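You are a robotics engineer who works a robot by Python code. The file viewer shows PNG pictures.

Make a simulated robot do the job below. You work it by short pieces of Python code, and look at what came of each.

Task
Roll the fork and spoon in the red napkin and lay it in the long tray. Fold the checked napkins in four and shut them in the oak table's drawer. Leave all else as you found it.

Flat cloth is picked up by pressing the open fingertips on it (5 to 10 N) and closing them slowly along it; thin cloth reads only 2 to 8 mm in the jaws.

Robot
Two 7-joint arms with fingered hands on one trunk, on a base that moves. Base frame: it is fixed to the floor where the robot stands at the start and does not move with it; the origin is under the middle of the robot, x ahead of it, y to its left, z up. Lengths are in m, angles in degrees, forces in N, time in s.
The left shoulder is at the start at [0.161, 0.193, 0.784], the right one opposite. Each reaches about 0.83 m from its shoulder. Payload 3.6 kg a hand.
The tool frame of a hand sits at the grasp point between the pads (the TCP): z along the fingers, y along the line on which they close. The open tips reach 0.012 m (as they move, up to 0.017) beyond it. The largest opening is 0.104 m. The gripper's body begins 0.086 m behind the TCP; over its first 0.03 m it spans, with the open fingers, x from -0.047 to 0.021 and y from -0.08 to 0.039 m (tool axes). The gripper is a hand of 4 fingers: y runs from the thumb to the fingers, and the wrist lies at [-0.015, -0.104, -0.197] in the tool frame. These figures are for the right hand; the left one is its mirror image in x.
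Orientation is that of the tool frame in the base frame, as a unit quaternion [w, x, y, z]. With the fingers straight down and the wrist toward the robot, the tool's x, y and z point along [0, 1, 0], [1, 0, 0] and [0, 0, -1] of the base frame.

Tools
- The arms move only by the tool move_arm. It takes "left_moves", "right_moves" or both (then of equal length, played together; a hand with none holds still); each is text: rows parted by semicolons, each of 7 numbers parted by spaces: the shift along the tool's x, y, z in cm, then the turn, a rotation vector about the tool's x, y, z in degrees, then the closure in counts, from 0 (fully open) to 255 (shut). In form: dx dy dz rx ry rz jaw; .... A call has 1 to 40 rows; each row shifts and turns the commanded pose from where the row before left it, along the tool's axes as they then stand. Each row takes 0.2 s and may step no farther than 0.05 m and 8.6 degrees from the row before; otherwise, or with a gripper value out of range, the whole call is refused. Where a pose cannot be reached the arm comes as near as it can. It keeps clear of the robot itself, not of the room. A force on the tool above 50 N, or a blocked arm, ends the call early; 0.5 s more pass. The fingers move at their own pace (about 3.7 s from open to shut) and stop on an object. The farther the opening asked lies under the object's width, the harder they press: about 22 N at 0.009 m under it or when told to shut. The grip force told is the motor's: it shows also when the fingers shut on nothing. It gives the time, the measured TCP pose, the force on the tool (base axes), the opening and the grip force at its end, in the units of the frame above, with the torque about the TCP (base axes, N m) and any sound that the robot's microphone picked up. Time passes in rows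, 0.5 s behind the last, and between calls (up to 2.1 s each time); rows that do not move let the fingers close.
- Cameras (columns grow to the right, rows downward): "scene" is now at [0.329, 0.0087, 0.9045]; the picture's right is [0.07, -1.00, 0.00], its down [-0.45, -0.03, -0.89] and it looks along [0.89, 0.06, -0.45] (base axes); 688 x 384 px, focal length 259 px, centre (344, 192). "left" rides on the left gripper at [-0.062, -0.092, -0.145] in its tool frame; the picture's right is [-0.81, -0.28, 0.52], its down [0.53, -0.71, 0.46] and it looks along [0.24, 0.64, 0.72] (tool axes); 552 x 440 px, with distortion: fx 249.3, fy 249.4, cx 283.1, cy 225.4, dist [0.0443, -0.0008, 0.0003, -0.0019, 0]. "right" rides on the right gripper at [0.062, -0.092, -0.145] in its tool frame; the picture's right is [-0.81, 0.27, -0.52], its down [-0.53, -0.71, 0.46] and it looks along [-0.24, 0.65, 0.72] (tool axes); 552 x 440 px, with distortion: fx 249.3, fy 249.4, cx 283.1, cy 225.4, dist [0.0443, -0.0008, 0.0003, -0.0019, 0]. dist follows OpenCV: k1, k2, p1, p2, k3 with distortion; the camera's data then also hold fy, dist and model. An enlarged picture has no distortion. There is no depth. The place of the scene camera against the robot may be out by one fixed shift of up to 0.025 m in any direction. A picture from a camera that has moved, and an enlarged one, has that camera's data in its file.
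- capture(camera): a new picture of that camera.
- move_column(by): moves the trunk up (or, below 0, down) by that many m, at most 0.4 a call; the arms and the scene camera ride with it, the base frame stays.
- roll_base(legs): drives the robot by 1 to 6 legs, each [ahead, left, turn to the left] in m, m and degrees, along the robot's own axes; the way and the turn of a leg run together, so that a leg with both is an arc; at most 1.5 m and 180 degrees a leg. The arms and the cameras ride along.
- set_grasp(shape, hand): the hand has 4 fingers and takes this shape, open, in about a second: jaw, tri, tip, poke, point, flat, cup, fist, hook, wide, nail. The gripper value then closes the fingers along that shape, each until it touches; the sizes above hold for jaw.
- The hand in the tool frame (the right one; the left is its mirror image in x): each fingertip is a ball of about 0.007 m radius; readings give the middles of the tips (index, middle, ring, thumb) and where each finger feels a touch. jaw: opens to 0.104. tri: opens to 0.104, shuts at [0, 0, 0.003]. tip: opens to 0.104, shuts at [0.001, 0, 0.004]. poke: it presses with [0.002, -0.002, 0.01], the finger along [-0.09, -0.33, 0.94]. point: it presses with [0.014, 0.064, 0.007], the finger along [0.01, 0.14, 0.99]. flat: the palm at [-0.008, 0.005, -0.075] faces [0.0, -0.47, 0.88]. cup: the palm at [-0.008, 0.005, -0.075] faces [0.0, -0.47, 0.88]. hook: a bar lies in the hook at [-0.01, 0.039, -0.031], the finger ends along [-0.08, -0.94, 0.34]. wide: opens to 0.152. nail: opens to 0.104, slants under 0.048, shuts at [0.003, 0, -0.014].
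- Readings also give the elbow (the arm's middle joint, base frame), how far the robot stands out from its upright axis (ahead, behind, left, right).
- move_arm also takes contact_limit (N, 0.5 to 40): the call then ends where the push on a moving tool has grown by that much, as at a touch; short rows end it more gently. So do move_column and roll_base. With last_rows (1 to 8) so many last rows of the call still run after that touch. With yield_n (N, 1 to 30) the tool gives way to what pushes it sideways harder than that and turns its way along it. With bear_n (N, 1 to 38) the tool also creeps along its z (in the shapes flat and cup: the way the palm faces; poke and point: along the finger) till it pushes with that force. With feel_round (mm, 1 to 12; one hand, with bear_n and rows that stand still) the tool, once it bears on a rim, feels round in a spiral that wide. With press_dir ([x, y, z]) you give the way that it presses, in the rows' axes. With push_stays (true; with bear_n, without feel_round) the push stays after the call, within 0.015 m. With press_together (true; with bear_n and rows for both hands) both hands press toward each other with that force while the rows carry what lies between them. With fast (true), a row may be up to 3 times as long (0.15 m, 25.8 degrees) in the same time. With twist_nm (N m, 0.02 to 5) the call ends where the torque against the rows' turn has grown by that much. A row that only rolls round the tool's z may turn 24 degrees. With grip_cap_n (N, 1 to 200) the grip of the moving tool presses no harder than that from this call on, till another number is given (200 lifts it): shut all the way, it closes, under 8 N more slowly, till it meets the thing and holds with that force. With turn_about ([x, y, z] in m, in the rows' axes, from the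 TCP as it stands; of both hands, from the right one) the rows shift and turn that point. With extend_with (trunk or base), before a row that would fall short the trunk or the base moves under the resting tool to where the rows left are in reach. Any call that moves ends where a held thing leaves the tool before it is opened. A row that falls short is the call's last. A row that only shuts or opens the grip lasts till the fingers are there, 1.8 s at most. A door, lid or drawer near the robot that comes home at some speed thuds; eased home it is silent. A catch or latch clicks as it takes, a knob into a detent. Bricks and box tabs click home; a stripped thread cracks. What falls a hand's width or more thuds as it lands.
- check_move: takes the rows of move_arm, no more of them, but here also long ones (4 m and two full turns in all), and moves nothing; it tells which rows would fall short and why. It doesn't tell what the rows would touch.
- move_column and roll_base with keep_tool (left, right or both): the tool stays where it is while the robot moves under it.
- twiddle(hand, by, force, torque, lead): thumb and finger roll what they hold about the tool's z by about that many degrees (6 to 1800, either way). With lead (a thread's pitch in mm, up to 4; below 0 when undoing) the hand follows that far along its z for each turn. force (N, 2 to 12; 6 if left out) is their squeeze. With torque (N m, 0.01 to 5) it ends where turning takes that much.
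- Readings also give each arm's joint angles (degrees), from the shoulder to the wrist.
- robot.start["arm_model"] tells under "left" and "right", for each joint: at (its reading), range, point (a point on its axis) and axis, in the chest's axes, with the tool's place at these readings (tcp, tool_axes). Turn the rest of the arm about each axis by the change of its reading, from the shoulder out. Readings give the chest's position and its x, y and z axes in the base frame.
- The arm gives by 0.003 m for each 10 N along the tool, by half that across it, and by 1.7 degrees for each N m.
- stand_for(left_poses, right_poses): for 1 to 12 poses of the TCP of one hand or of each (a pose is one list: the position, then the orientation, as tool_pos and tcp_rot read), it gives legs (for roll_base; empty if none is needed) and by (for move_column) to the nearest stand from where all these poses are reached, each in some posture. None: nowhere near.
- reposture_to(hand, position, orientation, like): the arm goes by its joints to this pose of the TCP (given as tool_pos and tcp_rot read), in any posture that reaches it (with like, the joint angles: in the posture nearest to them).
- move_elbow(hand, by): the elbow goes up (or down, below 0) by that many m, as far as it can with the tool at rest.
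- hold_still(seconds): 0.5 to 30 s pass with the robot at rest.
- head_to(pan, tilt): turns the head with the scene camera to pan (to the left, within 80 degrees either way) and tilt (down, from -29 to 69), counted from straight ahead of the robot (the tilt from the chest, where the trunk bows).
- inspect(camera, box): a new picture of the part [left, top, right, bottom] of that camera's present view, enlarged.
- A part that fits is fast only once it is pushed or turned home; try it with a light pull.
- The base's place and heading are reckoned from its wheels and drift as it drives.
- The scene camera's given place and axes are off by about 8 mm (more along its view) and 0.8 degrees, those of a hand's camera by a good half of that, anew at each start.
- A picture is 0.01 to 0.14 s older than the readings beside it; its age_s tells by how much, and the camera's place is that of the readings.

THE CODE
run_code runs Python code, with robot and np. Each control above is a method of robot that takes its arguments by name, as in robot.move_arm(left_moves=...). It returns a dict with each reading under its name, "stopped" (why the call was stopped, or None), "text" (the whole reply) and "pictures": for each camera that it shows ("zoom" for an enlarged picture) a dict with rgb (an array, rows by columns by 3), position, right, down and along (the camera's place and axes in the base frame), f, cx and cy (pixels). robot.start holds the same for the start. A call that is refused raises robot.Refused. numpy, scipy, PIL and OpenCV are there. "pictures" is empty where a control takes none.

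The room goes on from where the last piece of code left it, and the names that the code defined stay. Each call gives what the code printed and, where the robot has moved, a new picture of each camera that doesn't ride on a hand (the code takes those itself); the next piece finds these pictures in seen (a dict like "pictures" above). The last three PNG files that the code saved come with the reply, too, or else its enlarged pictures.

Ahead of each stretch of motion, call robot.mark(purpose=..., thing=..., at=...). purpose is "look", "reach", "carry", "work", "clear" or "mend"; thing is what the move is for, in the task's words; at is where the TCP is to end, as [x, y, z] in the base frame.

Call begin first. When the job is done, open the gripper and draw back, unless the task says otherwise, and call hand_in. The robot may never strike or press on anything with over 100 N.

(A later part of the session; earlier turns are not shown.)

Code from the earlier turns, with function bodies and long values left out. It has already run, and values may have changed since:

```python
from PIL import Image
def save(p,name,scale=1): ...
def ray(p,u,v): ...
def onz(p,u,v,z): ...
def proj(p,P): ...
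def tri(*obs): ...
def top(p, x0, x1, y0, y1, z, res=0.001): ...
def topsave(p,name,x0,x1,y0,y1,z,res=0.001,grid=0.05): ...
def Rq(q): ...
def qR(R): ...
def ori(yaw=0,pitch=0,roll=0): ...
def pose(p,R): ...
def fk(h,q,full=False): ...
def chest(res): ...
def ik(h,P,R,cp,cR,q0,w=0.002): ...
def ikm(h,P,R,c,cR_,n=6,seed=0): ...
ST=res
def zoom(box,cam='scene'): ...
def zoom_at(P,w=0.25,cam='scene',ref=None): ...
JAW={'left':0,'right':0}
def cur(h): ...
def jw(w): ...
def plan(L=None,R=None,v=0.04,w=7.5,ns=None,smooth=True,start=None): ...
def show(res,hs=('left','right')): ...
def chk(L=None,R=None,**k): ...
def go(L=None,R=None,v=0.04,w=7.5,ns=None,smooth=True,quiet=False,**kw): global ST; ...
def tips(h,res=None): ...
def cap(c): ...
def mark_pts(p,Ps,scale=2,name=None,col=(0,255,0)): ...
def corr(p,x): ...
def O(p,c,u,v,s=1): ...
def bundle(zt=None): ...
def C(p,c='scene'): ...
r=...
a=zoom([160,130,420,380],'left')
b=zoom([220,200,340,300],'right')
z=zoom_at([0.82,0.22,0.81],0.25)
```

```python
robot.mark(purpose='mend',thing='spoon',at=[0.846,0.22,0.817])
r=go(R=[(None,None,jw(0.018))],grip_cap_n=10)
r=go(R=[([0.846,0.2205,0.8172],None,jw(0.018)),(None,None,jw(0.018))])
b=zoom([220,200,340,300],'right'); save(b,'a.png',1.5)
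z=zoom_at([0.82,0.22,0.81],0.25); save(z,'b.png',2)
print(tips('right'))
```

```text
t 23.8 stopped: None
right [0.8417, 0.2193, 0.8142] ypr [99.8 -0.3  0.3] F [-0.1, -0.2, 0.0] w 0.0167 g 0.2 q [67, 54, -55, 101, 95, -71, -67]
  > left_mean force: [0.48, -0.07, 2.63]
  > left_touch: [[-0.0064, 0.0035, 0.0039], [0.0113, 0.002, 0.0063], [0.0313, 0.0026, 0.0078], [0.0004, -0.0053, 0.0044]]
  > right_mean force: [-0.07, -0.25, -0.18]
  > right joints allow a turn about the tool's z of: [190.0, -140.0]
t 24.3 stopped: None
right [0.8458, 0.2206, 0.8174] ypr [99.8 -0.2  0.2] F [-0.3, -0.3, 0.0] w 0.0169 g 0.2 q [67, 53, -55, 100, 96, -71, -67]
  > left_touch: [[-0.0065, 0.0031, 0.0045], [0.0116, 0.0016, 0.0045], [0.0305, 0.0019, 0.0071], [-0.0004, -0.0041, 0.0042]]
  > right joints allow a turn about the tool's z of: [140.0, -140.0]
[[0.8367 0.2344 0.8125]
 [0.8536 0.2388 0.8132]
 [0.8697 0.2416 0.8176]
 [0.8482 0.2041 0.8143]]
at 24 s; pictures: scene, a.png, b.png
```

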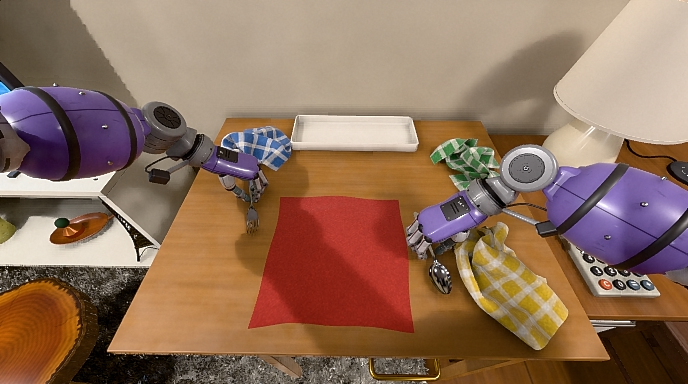

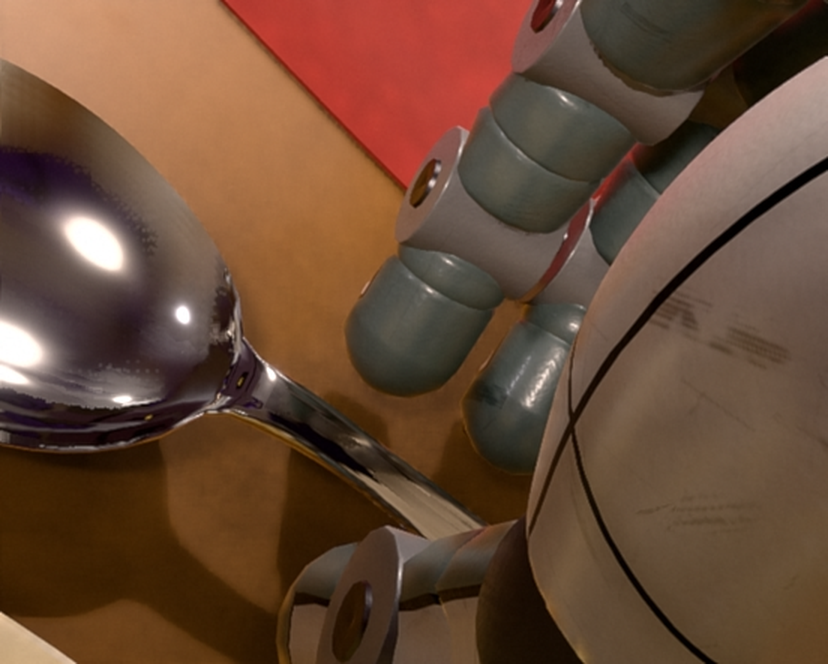

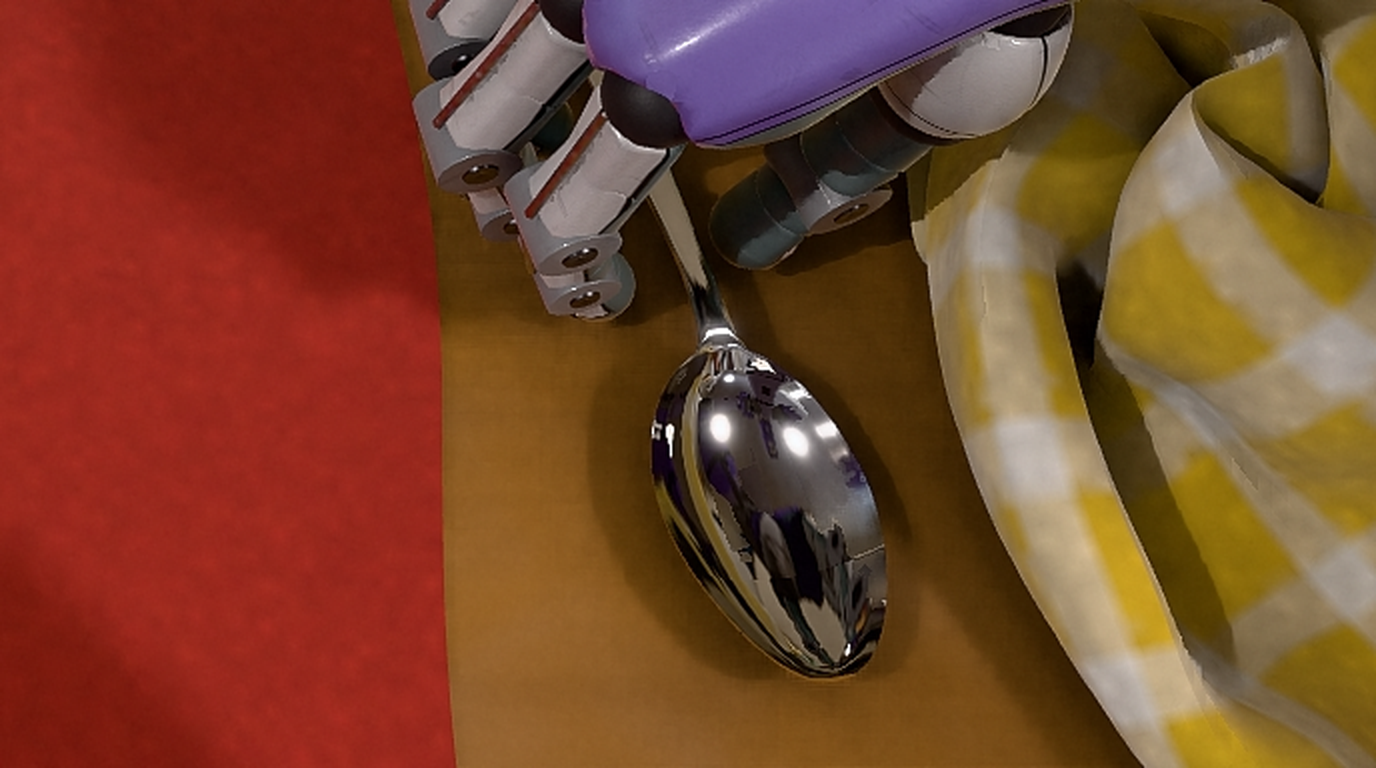

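```python
def curve3d(pa,A,pb,Bp):
    Bp=np.array(Bp,float); t=np.linspace(0,len(Bp)-1,200); Bi=np.stack([np.interp(t,np.arange(len(Bp)),Bp[:,i]) for i in range(2)],1)
    out=[]
    for u,v in A:
        c=[tri((pa,u,v),(pb,*q)) for q in Bi]; out.append(min(c,key=lambda a:a[1][0]))
    return out
for P,e in curve3d(C(b,'right'),np.array([(270,392),(330,437),(400,492),(450,527)])/1.5,C(z),np.array([(722,350),(717,335),(701,285),(681,230),(662,180),(640,125)])/2): print(P,e)
```

```text
[0.8281 0.2171 0.8162] [0.0001, 0.0001]
[0.8359 0.2176 0.8159] [0.0, 0.0]
[0.8455 0.2182 0.8148] [0.0, 0.0]
[0.8522 0.2189 0.8145] [0.0, 0.0]
at 24 s; pictures: none, as the robot has not moved
```

```python
r=go(R=[([0.846,0.2195,0.8176],None,jw(0.015)),(None,None,255)],grip_cap_n=10)
if r['right_gripper_width']>0.002:
    robot.mark(purpose='carry',thing='fork and spoon to the red napkin',at=[0.84,0.23,0.88])
    r=go(L=[([0.983,0.6077,0.83],None),([0.96,0.60,0.90],ori(-72))],R=[([0.846,0.2195,0.833],None),([0.84,0.24,0.88],ori(88))],ns=[2,3])
a=zoom([160,130,420,380],'left'); b=zoom([160,130,420,380],'right')
Image.fromarray(np.hstack([a['rgb'],b['rgb']])).save('a.png')
```

```text
t 26.0 stopped: None
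right [0.8466, 0.2194, 0.8172] ypr [99.8 -0.3  0.3] F [-0.2, -0.3, 0.0] w 0.0 g 10.3 q [67, 53, -55, 100, 96, -71, -67]
  > left_touch: [[-0.0064, 0.0027, 0.0036], [0.0112, 0.0019, 0.006], [0.0315, 0.0018, 0.0074], [-0.0006, -0.0051, 0.0043]]
  > right joints allow a turn about the tool's z of: [140.0, -140.0]
at 26 s; pictures: scene, a.png
```

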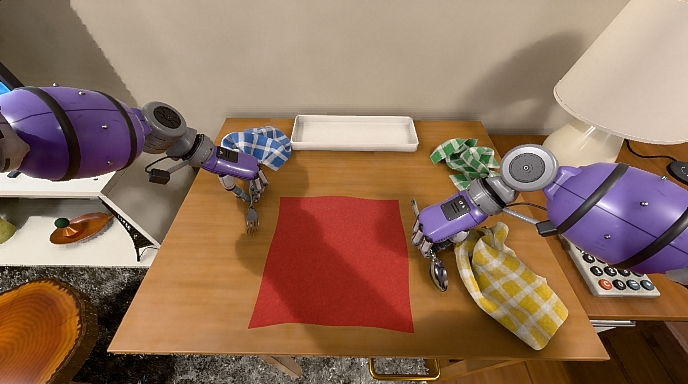

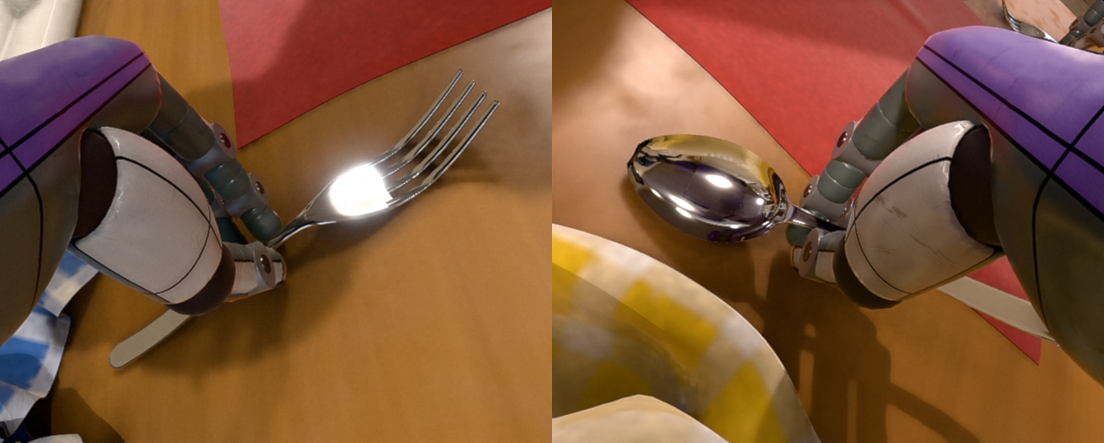

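```python
robot.mark(purpose='mend',thing='spoon',at=[0.868,0.223,0.8155])
r=go(R=[(None,None,jw(0.024))],grip_cap_n=7,quiet=True)
r=go(R=[([0.868,0.2228,0.8158],ori(99.7,4),jw(0.024)),(None,None)],ns=[2,1])
b=zoom([220,200,340,300],'right'); save(b,'a.png',1.5)
z=zoom_at([0.85,0.22,0.81],0.35); save(z,'b.png',2)
print(tips('right'))
```

```text
t 27.8 stopped: None
right [0.8672, 0.2225, 0.8155] ypr [99.7  4.2  0.2] F [-0.3, -0.2, -0.1] w 0.0223 g 0.1 q [68, 50, -53, 92, 100, -73, -73]
  > left_touch: [[-0.0059, 0.0021, 0.0043], [0.0116, 0.0022, 0.0063], [0.0317, 0.0019, 0.0067], [-0.0001, -0.0055, 0.0039]]
  > right joints allow a turn about the tool's z of: [150.0, -130.0]
[[0.8579 0.2405 0.8132]
 [0.8746 0.2433 0.8131]
 [0.8916 0.2453 0.817 ]
 [0.8703 0.2029 0.811 ]]
at 28 s; pictures: scene, a.png, b.png
```

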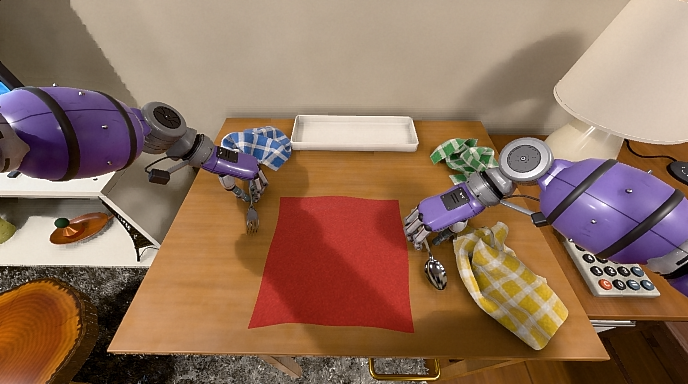

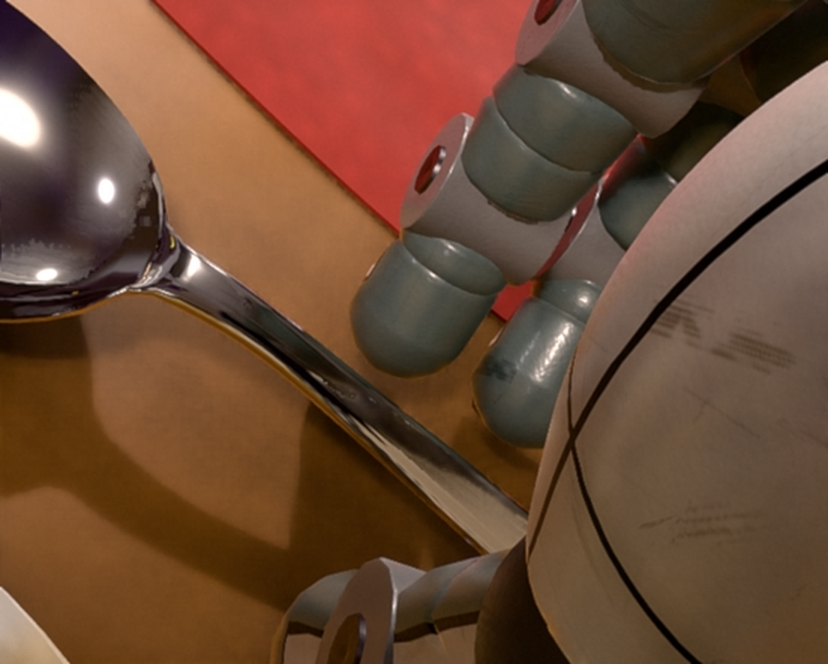

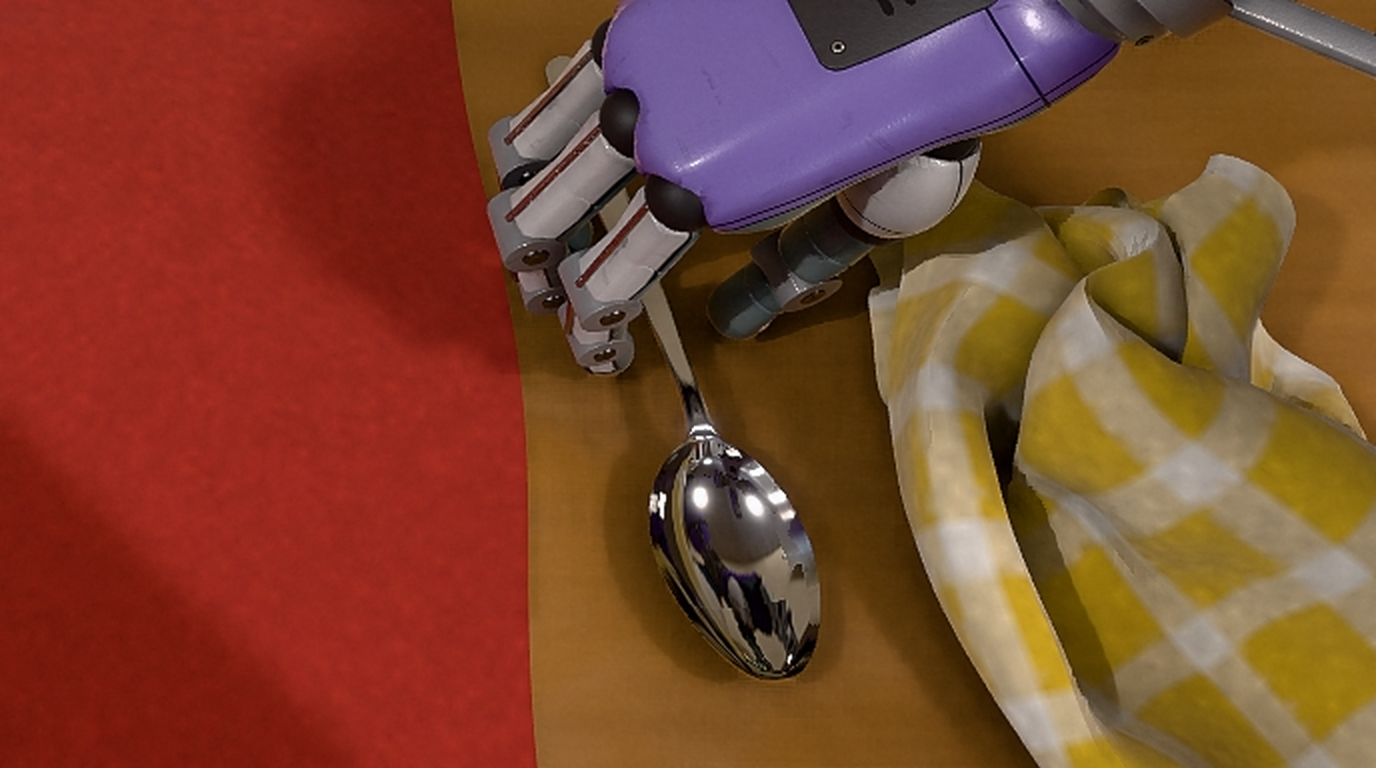

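```python
cc=curve3d(C(b,'right'),np.array([(260,328),(340,392),(420,462),(490,525)])/1.5,C(z),np.array([(703,430),(690,390),(672,345),(655,305),(612,205),(560,70)])/2)
for P,e in cc: print(P,e)
cc=np.array([a[0] for a in cc]); yy=np.polyval(np.polyfit(cc[:,0],cc[:,1],1),0.868); zz=np.polyval(np.polyfit(cc[1:,0],cc[1:,2],1),0.868); print(yy,zz)
r=go(R=[([0.868,yy,zz+0.0037],ori(99.7,4),jw(0.02)),(None,None,255),(None,None,255)],grip_cap_n=7)
b=zoom([160,130,420,380],'right'); save(b,'a.png',1.5)
```

```text
[0.8447 0.2235 0.8161] [0.0, 0.0]
[0.8555 0.2245 0.8145] [0.0001, 0.0001]
[0.8674 0.2256 0.8123] [0.0, 0.0]
[0.8783 0.2265 0.8099] [0.0001, 0.0001]
0.2256092189443274 0.8120668867182788
t 29.6 stopped: None
right [0.8683, 0.2259, 0.8159] ypr [99.5  4.1 -0.2] F [0.0, -0.1, 0.4] w 0.0022 g 7.2 q [68, 50, -53, 93, 100, -72, -73]
  > left_mean force: [0.43, 0.09, 3.1]
  > left_touch: [[-0.0058, 0.0029, 0.0045], [0.0097, 0.0028, 0.0047], [0.0316, 0.0023, 0.0071], [-0.0003, -0.0052, 0.0046]]
  > right_mean force: [-0.09, -0.06, 0.19]
  > right_touch: [[0.0058, 0.0015, 0.0025], [-0.0111, 0.0009, 0.0051], [-0.0316, -0.0001, 0.0083], [0.0, -0.0054, 0.003]]
  > right joints allow a turn about the tool's z of: [150.0, -130.0]
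at 30 s; pictures: scene, a.png
```

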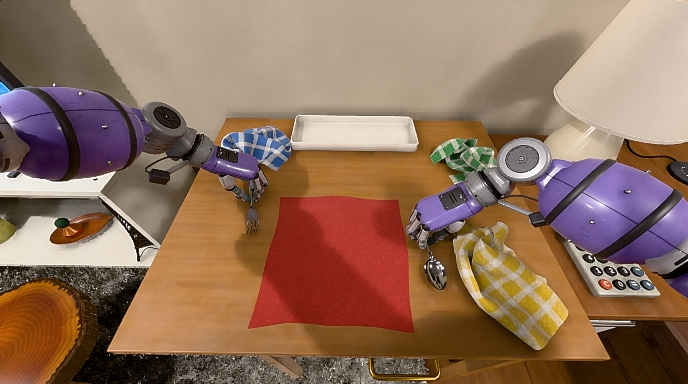

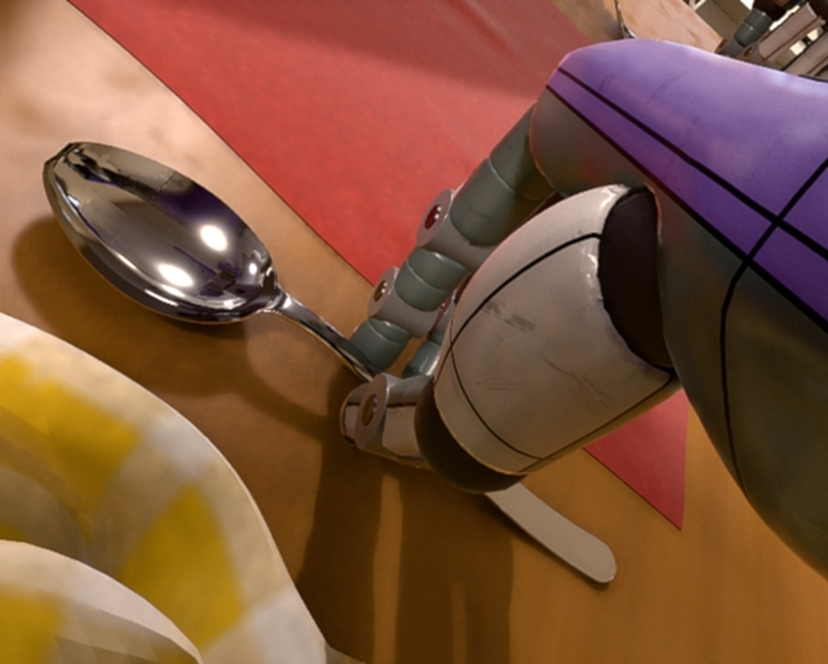

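```python
robot.mark(purpose='carry',thing='spoon and fork to the red napkin',at=[0.803,0.40,0.84])
Lw=[([0.983,0.6077,0.83],None),([0.965,0.61,0.88],ori(-74)),([0.94,0.62,0.92],ori(-68))]
Rw=[([0.868,0.226,0.832],None),([0.85,0.28,0.875],ori(68,3)),([0.803,0.402,0.845],ori(0,3))]
c=chk(Lw,Rw,ns=[2,3,0])
if 'every row' in c['text']:
    r=go(Lw,Rw,ns=[2,3,0])
a=zoom([160,130,420,380],'left'); b=zoom([160,130,420,380],'right')
Image.fromarray(np.hstack([a['rgb'],b['rgb']])).save('a.png')
z=zoom_at([0.80,0.41,0.82],0.36); save(z,'b.png',2)
```

```text
17 rows; every row is in reach
left fingertips at the last pose, as now bent (base frame): [[0.937, 0.61, 0.915], [0.952, 0.616, 0.915], [0.966, 0.626, 0.919], [0.936, 0.629, 0.917]]
right fingertips at the last pose, as now bent (base frame): [[0.81, 0.408, 0.84], [0.81, 0.391, 0.842], [0.805, 0.374, 0.844], [0.792, 0.403, 0.841]]
t 30.7 stopped: stopped in row 4 (left hand): the held thing left the tool; the commanded pose is now the measured one
left [0.9808, 0.608, 0.839] ypr [-77.5   0.    0.1] F [0.1, 0.3, 0.6] w 0.0 g 8.8 q [-62, 135, 57, 72, 145, -46, -82]
right [0.8657, 0.2305, 0.8423] ypr [93.   4.  -0.3] F [-0.3, -0.4, -0.7] w 0.0022 g 7.1 q [68, 53, -52, 100, 98, -69, -62]
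  > right_touch: [[0.0061, 0.0018, 0.0035], [-0.0109, 0.0009, 0.0049], [-0.0278, 0.0001, 0.0089], [0.0003, -0.0046, 0.0033]]
  > left joints allow a turn about the tool's z of: [30.0, -40.0]
  > right joints allow a turn about the tool's z of: [140.0, -140.0]
  > stopped in row 4 (left hand): the held thing left the tool; the commanded pose is now the measured one
at 31 s; pictures: scene, a.png, b.png
```

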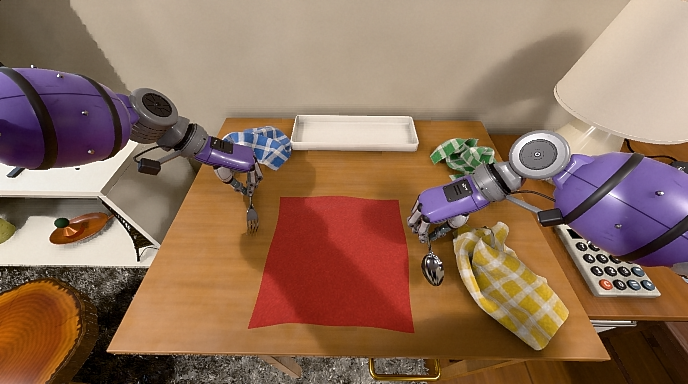

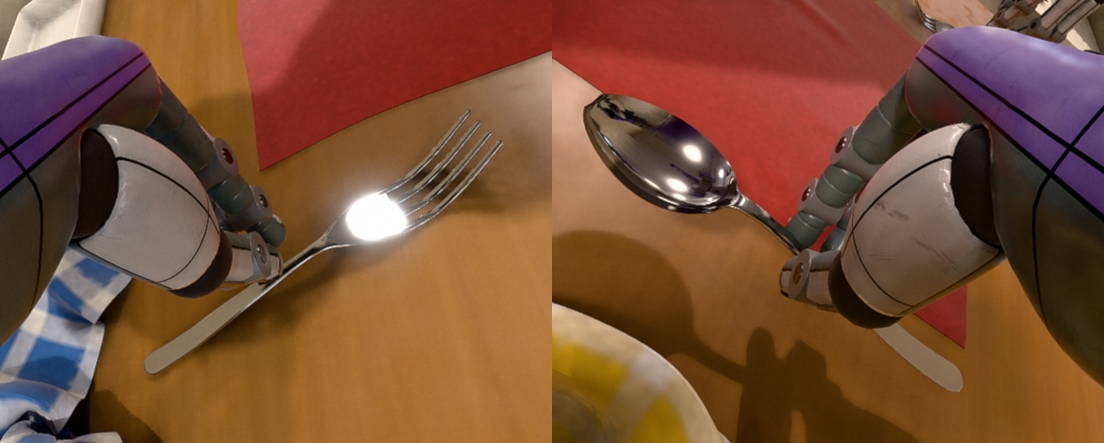

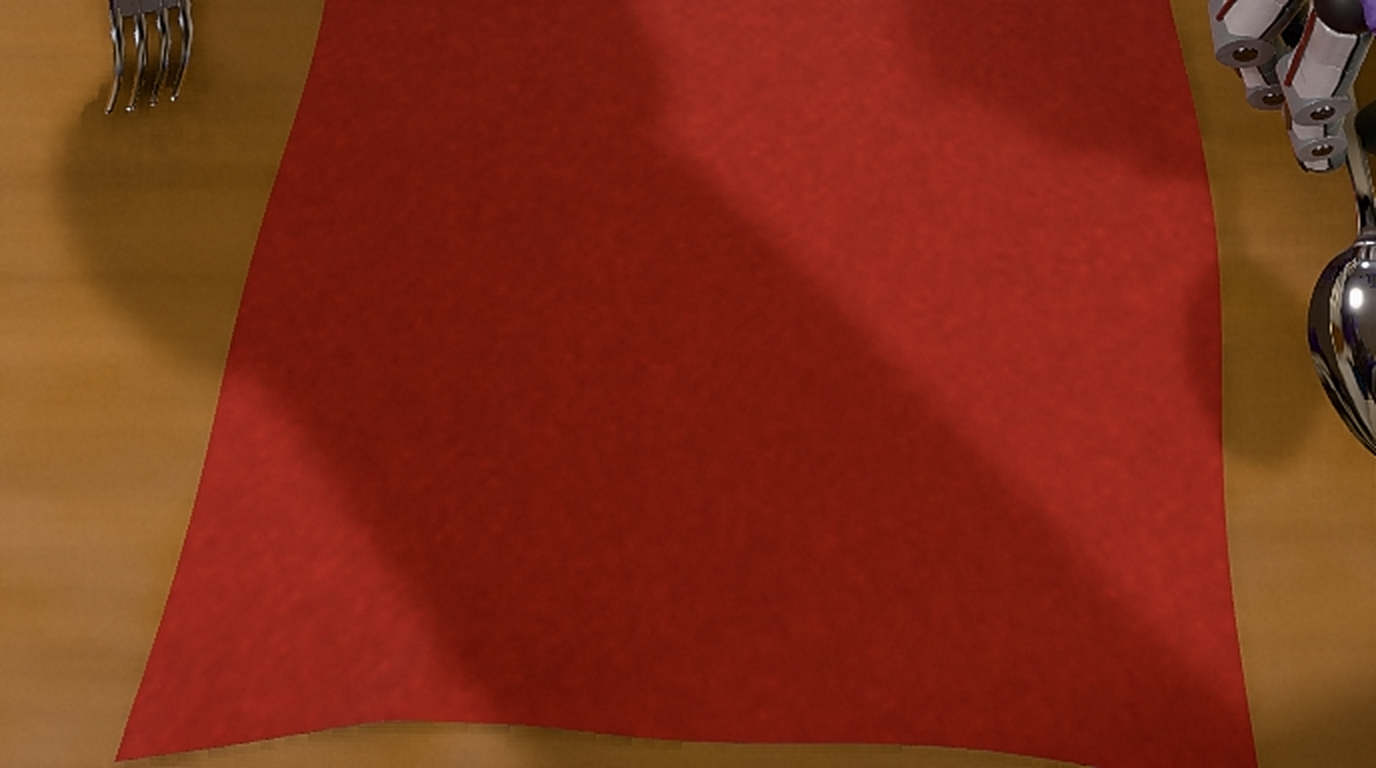

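```python
a=zoom([200,200,380,360],'left'); save(a,'a.png',2)
z=zoom_at([0.98,0.61,0.81],0.36); save(z,'b.png',2)
print(tips('left'))
```

```text
[[0.9758 0.6028 0.8344]
 [0.9925 0.6079 0.8349]
 [1.0077 0.611  0.8388]
 [0.9799 0.6134 0.8359]]
at 31 s; pictures: a.png, b.png
```

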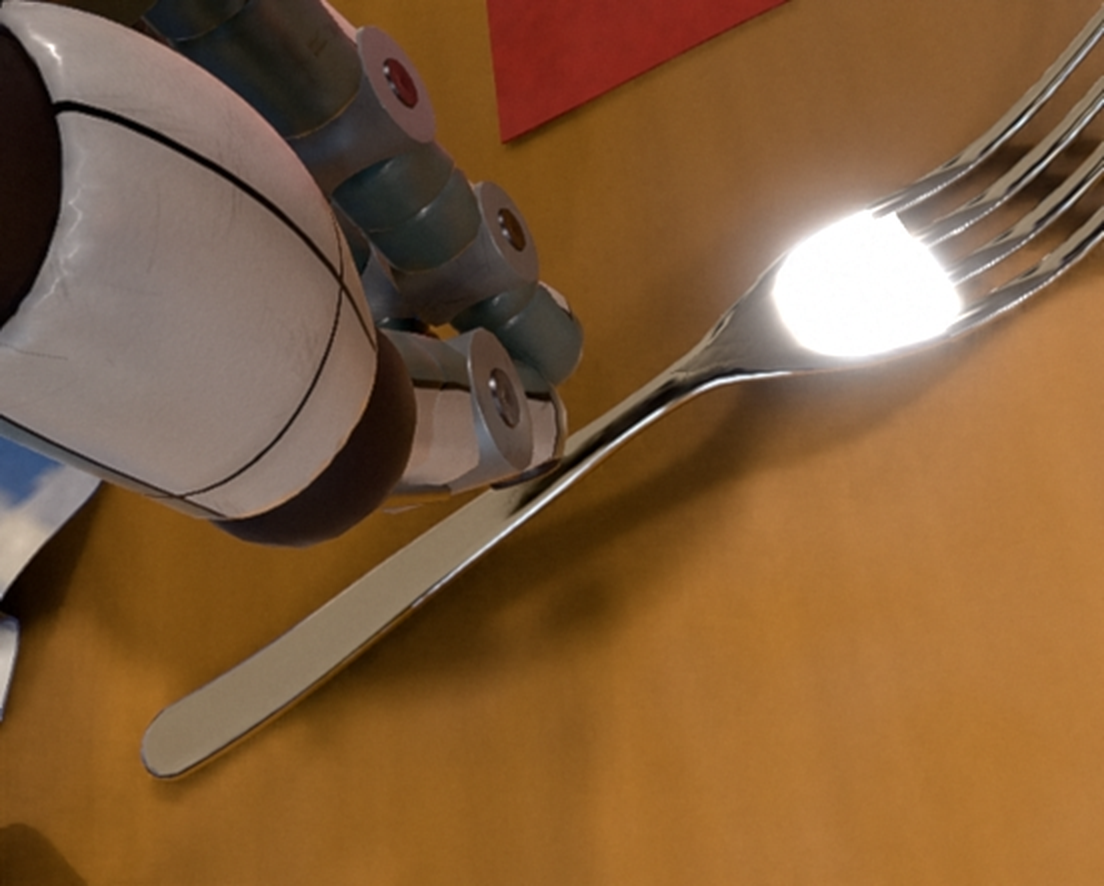

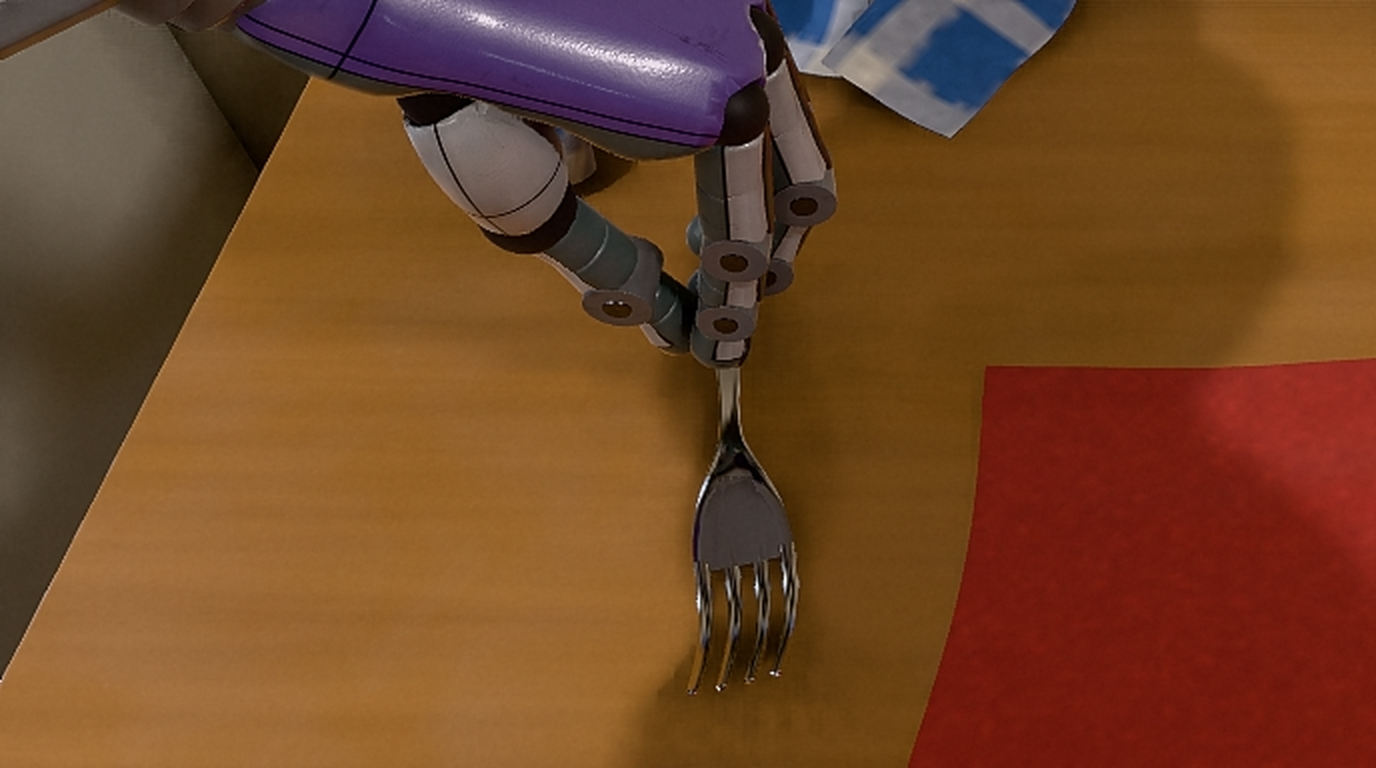

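```python
A=C(a,'left')
E=onz(A,148/2,762/2,0.8029); Nk,e=tri((A,690/2,378/2),(C(z),733/2,440/2)); print(E,Nk,e)
Tn=(onz(C(z),693/2,692/2,0.8186)+onz(C(z),776/2,674/2,0.8186))/2; print(Tn)
d=E-Nk; d[2]=0; d/=np.linalg.norm(d); nrm=np.array([-d[1],d[0],0]); ang=np.degrees(np.arctan2(d[1],d[0])); print(ang)
H=[]
for u,v in [(630,418),(570,460),(500,513),(420,572),(300,660)]:
    o,dd=ray(A,u/2,v/2); P=o+dd*((Nk-o)@nrm)/(dd@nrm); H.append(P); print(P)
G=Nk+d*0.024
JAW['left']=255
robot.mark(purpose='mend',thing='fork (left hand), while the spoon goes to the red napkin',at=[float(G[0]),float(G[1]),0.8125])
r=go(L=[(None,None,jw(0.022)),([G[0],G[1],0.832],ori(ang-90,4),jw(0.024)),([G[0],G[1],0.8125],None,jw(0.022))],
     R=[([0.85,0.28,0.87],ori(68,3)),([0.82,0.36,0.865],ori(25,3)),([0.803,0.402,0.84],ori(2,3))],ns=[4,3,4])
a=zoom([200,200,380,360],'left'); b=zoom([160,130,420,380],'right')
Image.fromarray(np.hstack([a['rgb'][:440],b['rgb'][:440]])).save('a.png')
z=zoom_at([0.80,0.41,0.82],0.36); save(z,'b.png',2); print(tips('left'))
```

```text
[1.0715 0.6333 0.8029] [0.9642 0.6036 0.8092] [0.0007, 0.0007]
[0.8851 0.5827 0.8186]
15.48244477390125
[0.9747 0.6065 0.81  ]
[0.9854 0.6095 0.8094]
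[0.9989 0.6132 0.8077]
[1.0147 0.6176 0.8061]
[1.0397 0.6245 0.8037]
t 34.2 stopped: None
left [0.9874, 0.6101, 0.8134] ypr [-74.6   3.9  -0.2] F [0.0, 0.6, 2.5] w 0.0239 g 0.1 q [-66, 136, 56, 66, 156, -44, -90]
right [0.8027, 0.4021, 0.8406] ypr [ 1.8  2.9 -0. ] F [0.1, -0.2, -0.5] w 0.0015 g 7.1 q [52, 18, -65, 129, -6, -106, 63]
  > left_touch: [-, -, -, [-0.0026, -0.0214, 0.013]]
  > right_touch: [[0.0066, 0.0025, 0.0026], [-0.0098, 0.0011, 0.0055], [-0.0295, 0.0005, 0.0082], [0.0008, -0.0064, 0.0041]]
  > left joints allow a turn about the tool's z of: [20.0, -50.0]
  > right joints allow a turn about the tool's z of: [40.0, -270.0]
[[0.9869 0.5909 0.8109]
 [1.0027 0.5954 0.81  ]
 [1.0182 0.5987 0.8148]
 [0.983  0.628  0.809 ]]
at 34 s; pictures: scene, a.png, b.png
```

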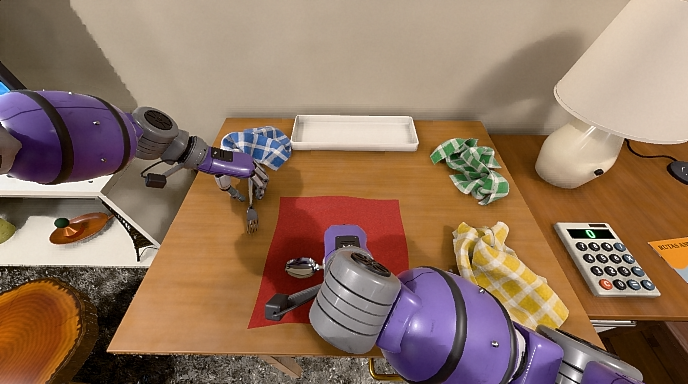

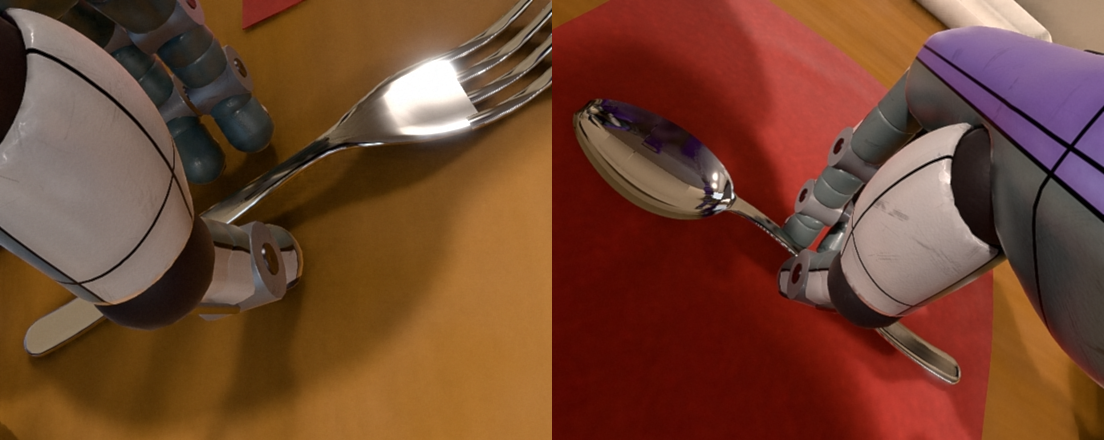

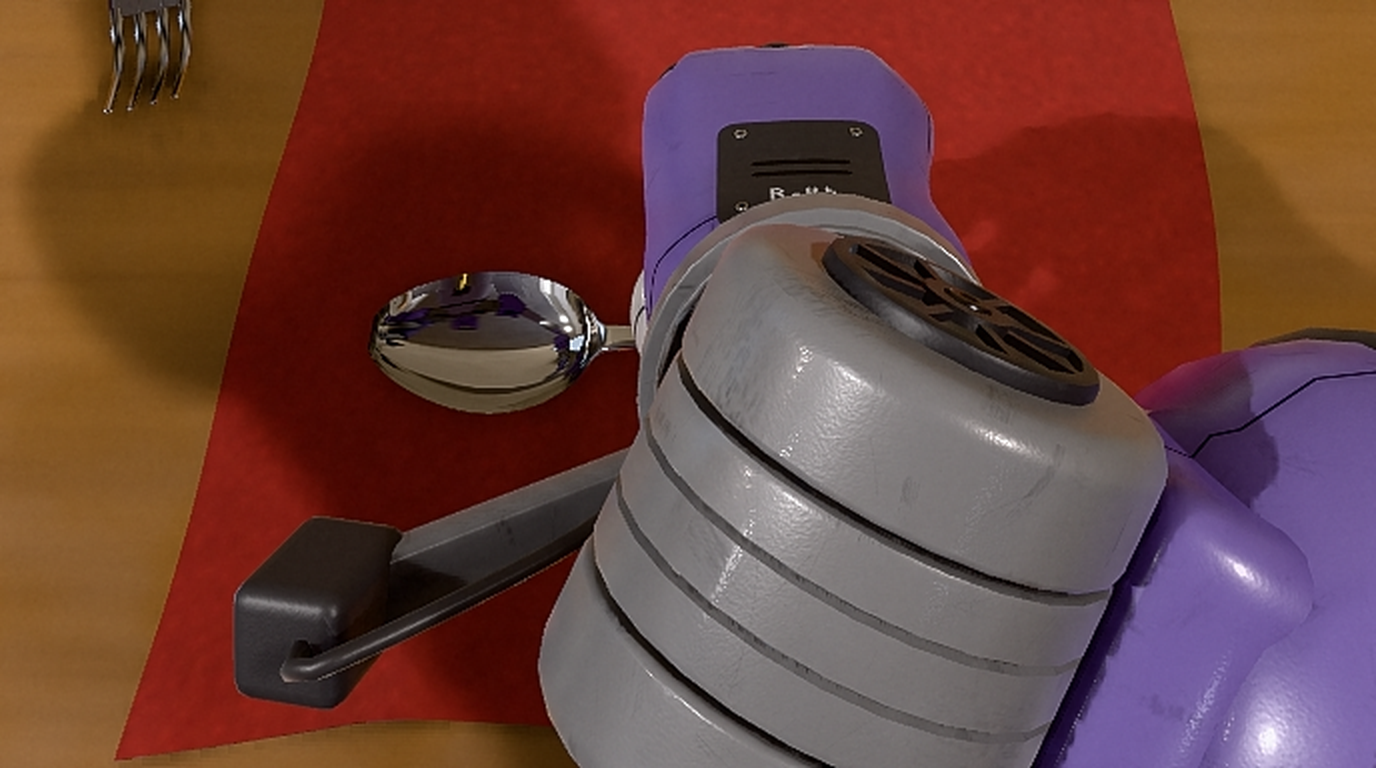

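```python
tp,e=tri((C(z),185,171),(C(b,'right'),577-552,113)); nk,e2=tri((C(z),302,169),(C(b,'right'),733-552,203)); print(tp,e,nk,e2)
en=onz(C(b,'right'),957-552,380,0.828); print(en)
an=np.degrees(np.arctan2(-(tp-en)[0],(tp-en)[1])); print('spoon yaw',an)
yawR=1.8+(-1.4-an); print(yawR)
pl=cur('left')[0]
robot.mark(purpose='carry',thing='spoon onto the red napkin; fork pinched',at=[0.803,0.40,0.818])
r=go(L=[([pl[0]-0.002,pl[1]-0.0005,0.8122],None,jw(0.016)),(None,None,jw(0.012)),(None,None,255)],R=[([0.803,0.401,0.824],ori(yawR,4)),([0.803,0.401,0.8178],None),(None,None)],ns=[3,2,1],grip_cap_n=7)
r=go(L=[(None,None,255)],R=[(None,None,255)])
a=zoom([160,130,420,380],'left'); b=zoom([160,130,420,380],'right')
Image.fromarray(np.hstack([a['rgb'][:440],b['rgb'][:440]])).save('a.png')
```

```text
[0.8032 0.4989 0.8366] [0.0002, 0.0002] [0.8024 0.4372 0.8408] [0.0002, 0.0002]
[0.7937 0.3128 0.828 ]
spoon yaw -2.9247792241886437
3.324779224188644
t 36.1 stopped: None
left [0.9854, 0.6091, 0.8116] ypr [-74.6   3.9  -0.2] F [-0.3, 0.1, 1.3] w 0.0127 g 7.6 q [-66, 136, 56, 67, 155, -43, -90]
right [0.8036, 0.4009, 0.8173] ypr [ 3.6  4.1 -0.2] F [-0.1, -0.2, -0.3] w 0.0015 g 6.8 q [50, 20, -67, 127, -8, -100, 64]
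  > left_touch: [[-0.0062, 0.0047, 0.0018], [0.0114, 0.0055, 0.0048], [0.0269, 0.0066, 0.0051], [0.0, -0.0014, 0.0019]]
  > right_touch: [[0.0076, 0.0016, 0.0034], [-0.0102, 0.001, 0.006], [-0.0297, 0.0009, 0.0077], [0.0011, -0.0069, 0.0043]]
  > left joints allow a turn about the tool's z of: [20.0, -50.0]
  > right joints allow a turn about the tool's z of: [50.0, -270.0]
t 36.6 stopped: None
left [0.9854, 0.6092, 0.8119] ypr [-74.6   3.9  -0.2] F [-0.4, -0.3, 1.7] w 0.0097 g 6.7 q [-66, 136, 56, 67, 155, -43, -90]
right [0.8036, 0.4009, 0.8173] ypr [ 3.6  4.1 -0.2] F [-0.1, -0.2, -0.3] w 0.0015 g 7.0 q [50, 20, -67, 127, -8, -100, 64]
  > left_mean force: [-0.14, -0.08, 1.49]
  > left_touch: [[-0.005, 0.0047, 0.003], [0.0122, 0.0061, 0.0034], [0.0262, 0.0064, 0.004], [-0.001, -0.0022, 0.0031]]
  > right_mean force: [-0.07, -0.14, -0.29]
  > right_touch: [[0.0069, 0.0025, 0.0028], [-0.0109, 0.0007, 0.0052], [-0.0293, -0.0002, 0.0077], [0.0003, -0.0067, 0.0045]]
  > left joints allow a turn about the tool's z of: [20.0, -50.0]
  > right joints allow a turn about the tool's z of: [50.0, -270.0]
at 37 s; pictures: scene, a.png
```

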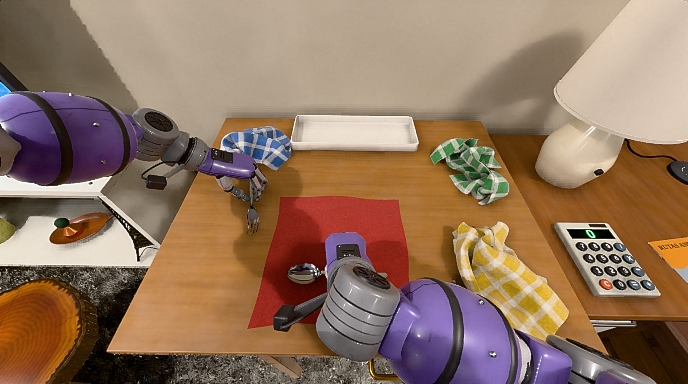

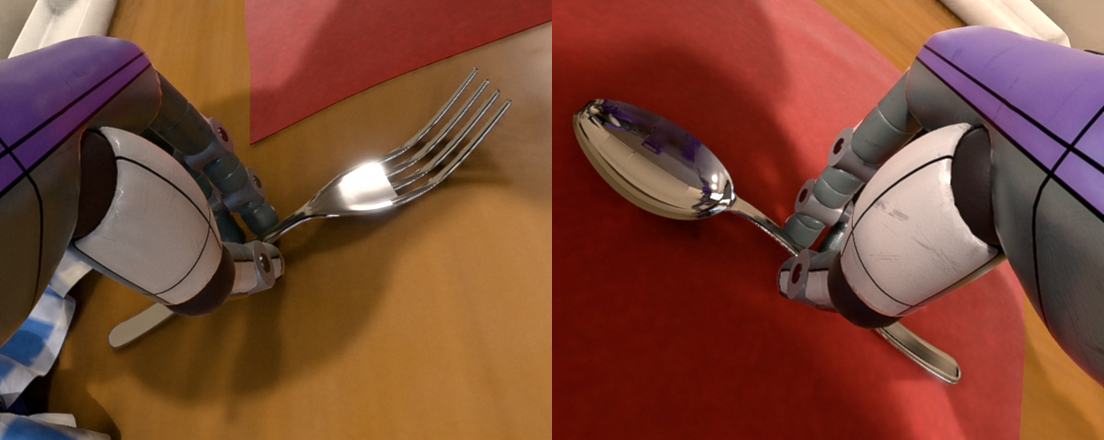

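```python
robot.mark(purpose='clear',thing='spoon on the red napkin; fork lifted',at=[0.77,0.22,0.90])
r=go(R=[(None,None,jw(0.02))],quiet=True)
pl=cur('left')[0]
Lw=[([pl[0],pl[1],0.83],None),([0.96,0.60,0.87],ori(-66,4)),([0.89,0.55,0.885],ori(-42,4))]
Rw=[([0.803,0.401,0.845],None,jw(0.03)),([0.79,0.35,0.885],ori(3,2),jw(0.04)),([0.76,0.22,0.89],ori(0,0),jw(0.05))]
c=chk(Lw,Rw,ns=[3,3,4])
if 'every row' in c['text']: r=go(Lw,Rw,ns=[3,3,4])
a=zoom([160,130,420,380],'left'); save(a,'a.png',1.5)
z=zoom_at([0.84,0.47,0.82],0.5); save(z,'b.png',2)
chk([([0.803,0.415,0.85],ori(0,4)),([0.803,0.415,0.82],ori(0,4))])
```

```text
10 rows; right hand would fall short: row 7, 8, 9, 10 (row 7: joint 4 at its end (1 is at the shoulder); short by 0.006 m and 0.0 degrees; the last pose is in reach with the trunk moved by 0.1 m; with extend_with the robot looks for a place from which the rows are in reach)
left fingertips at the last pose, as now bent (base frame): [[0.894, 0.539, 0.881], [0.906, 0.55, 0.882], [0.915, 0.563, 0.885], [0.884, 0.555, 0.882]]
right fingertips at the last pose, as now bent (base frame): [[0.777, 0.226, 0.885], [0.777, 0.21, 0.885], [0.777, 0.192, 0.889], [0.742, 0.22, 0.886]]
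12 rows; left hand would fall short: row 5, 6, 7, 8, 9, 10, 11 (row 5: joint 2, 5 at its end (1 is at the shoulder); short by 0.028 m and 6.0 degrees; the last pose is in reach with the trunk moved by -0.1 m; with extend_with the robot looks for a place from which the rows are in reach)
left fingertips at the last pose, as now bent (base frame): [[0.813, 0.409, 0.816], [0.815, 0.426, 0.817], [0.813, 0.442, 0.82], [0.795, 0.415, 0.816]]
at 38 s; pictures: scene, a.png, b.png
```

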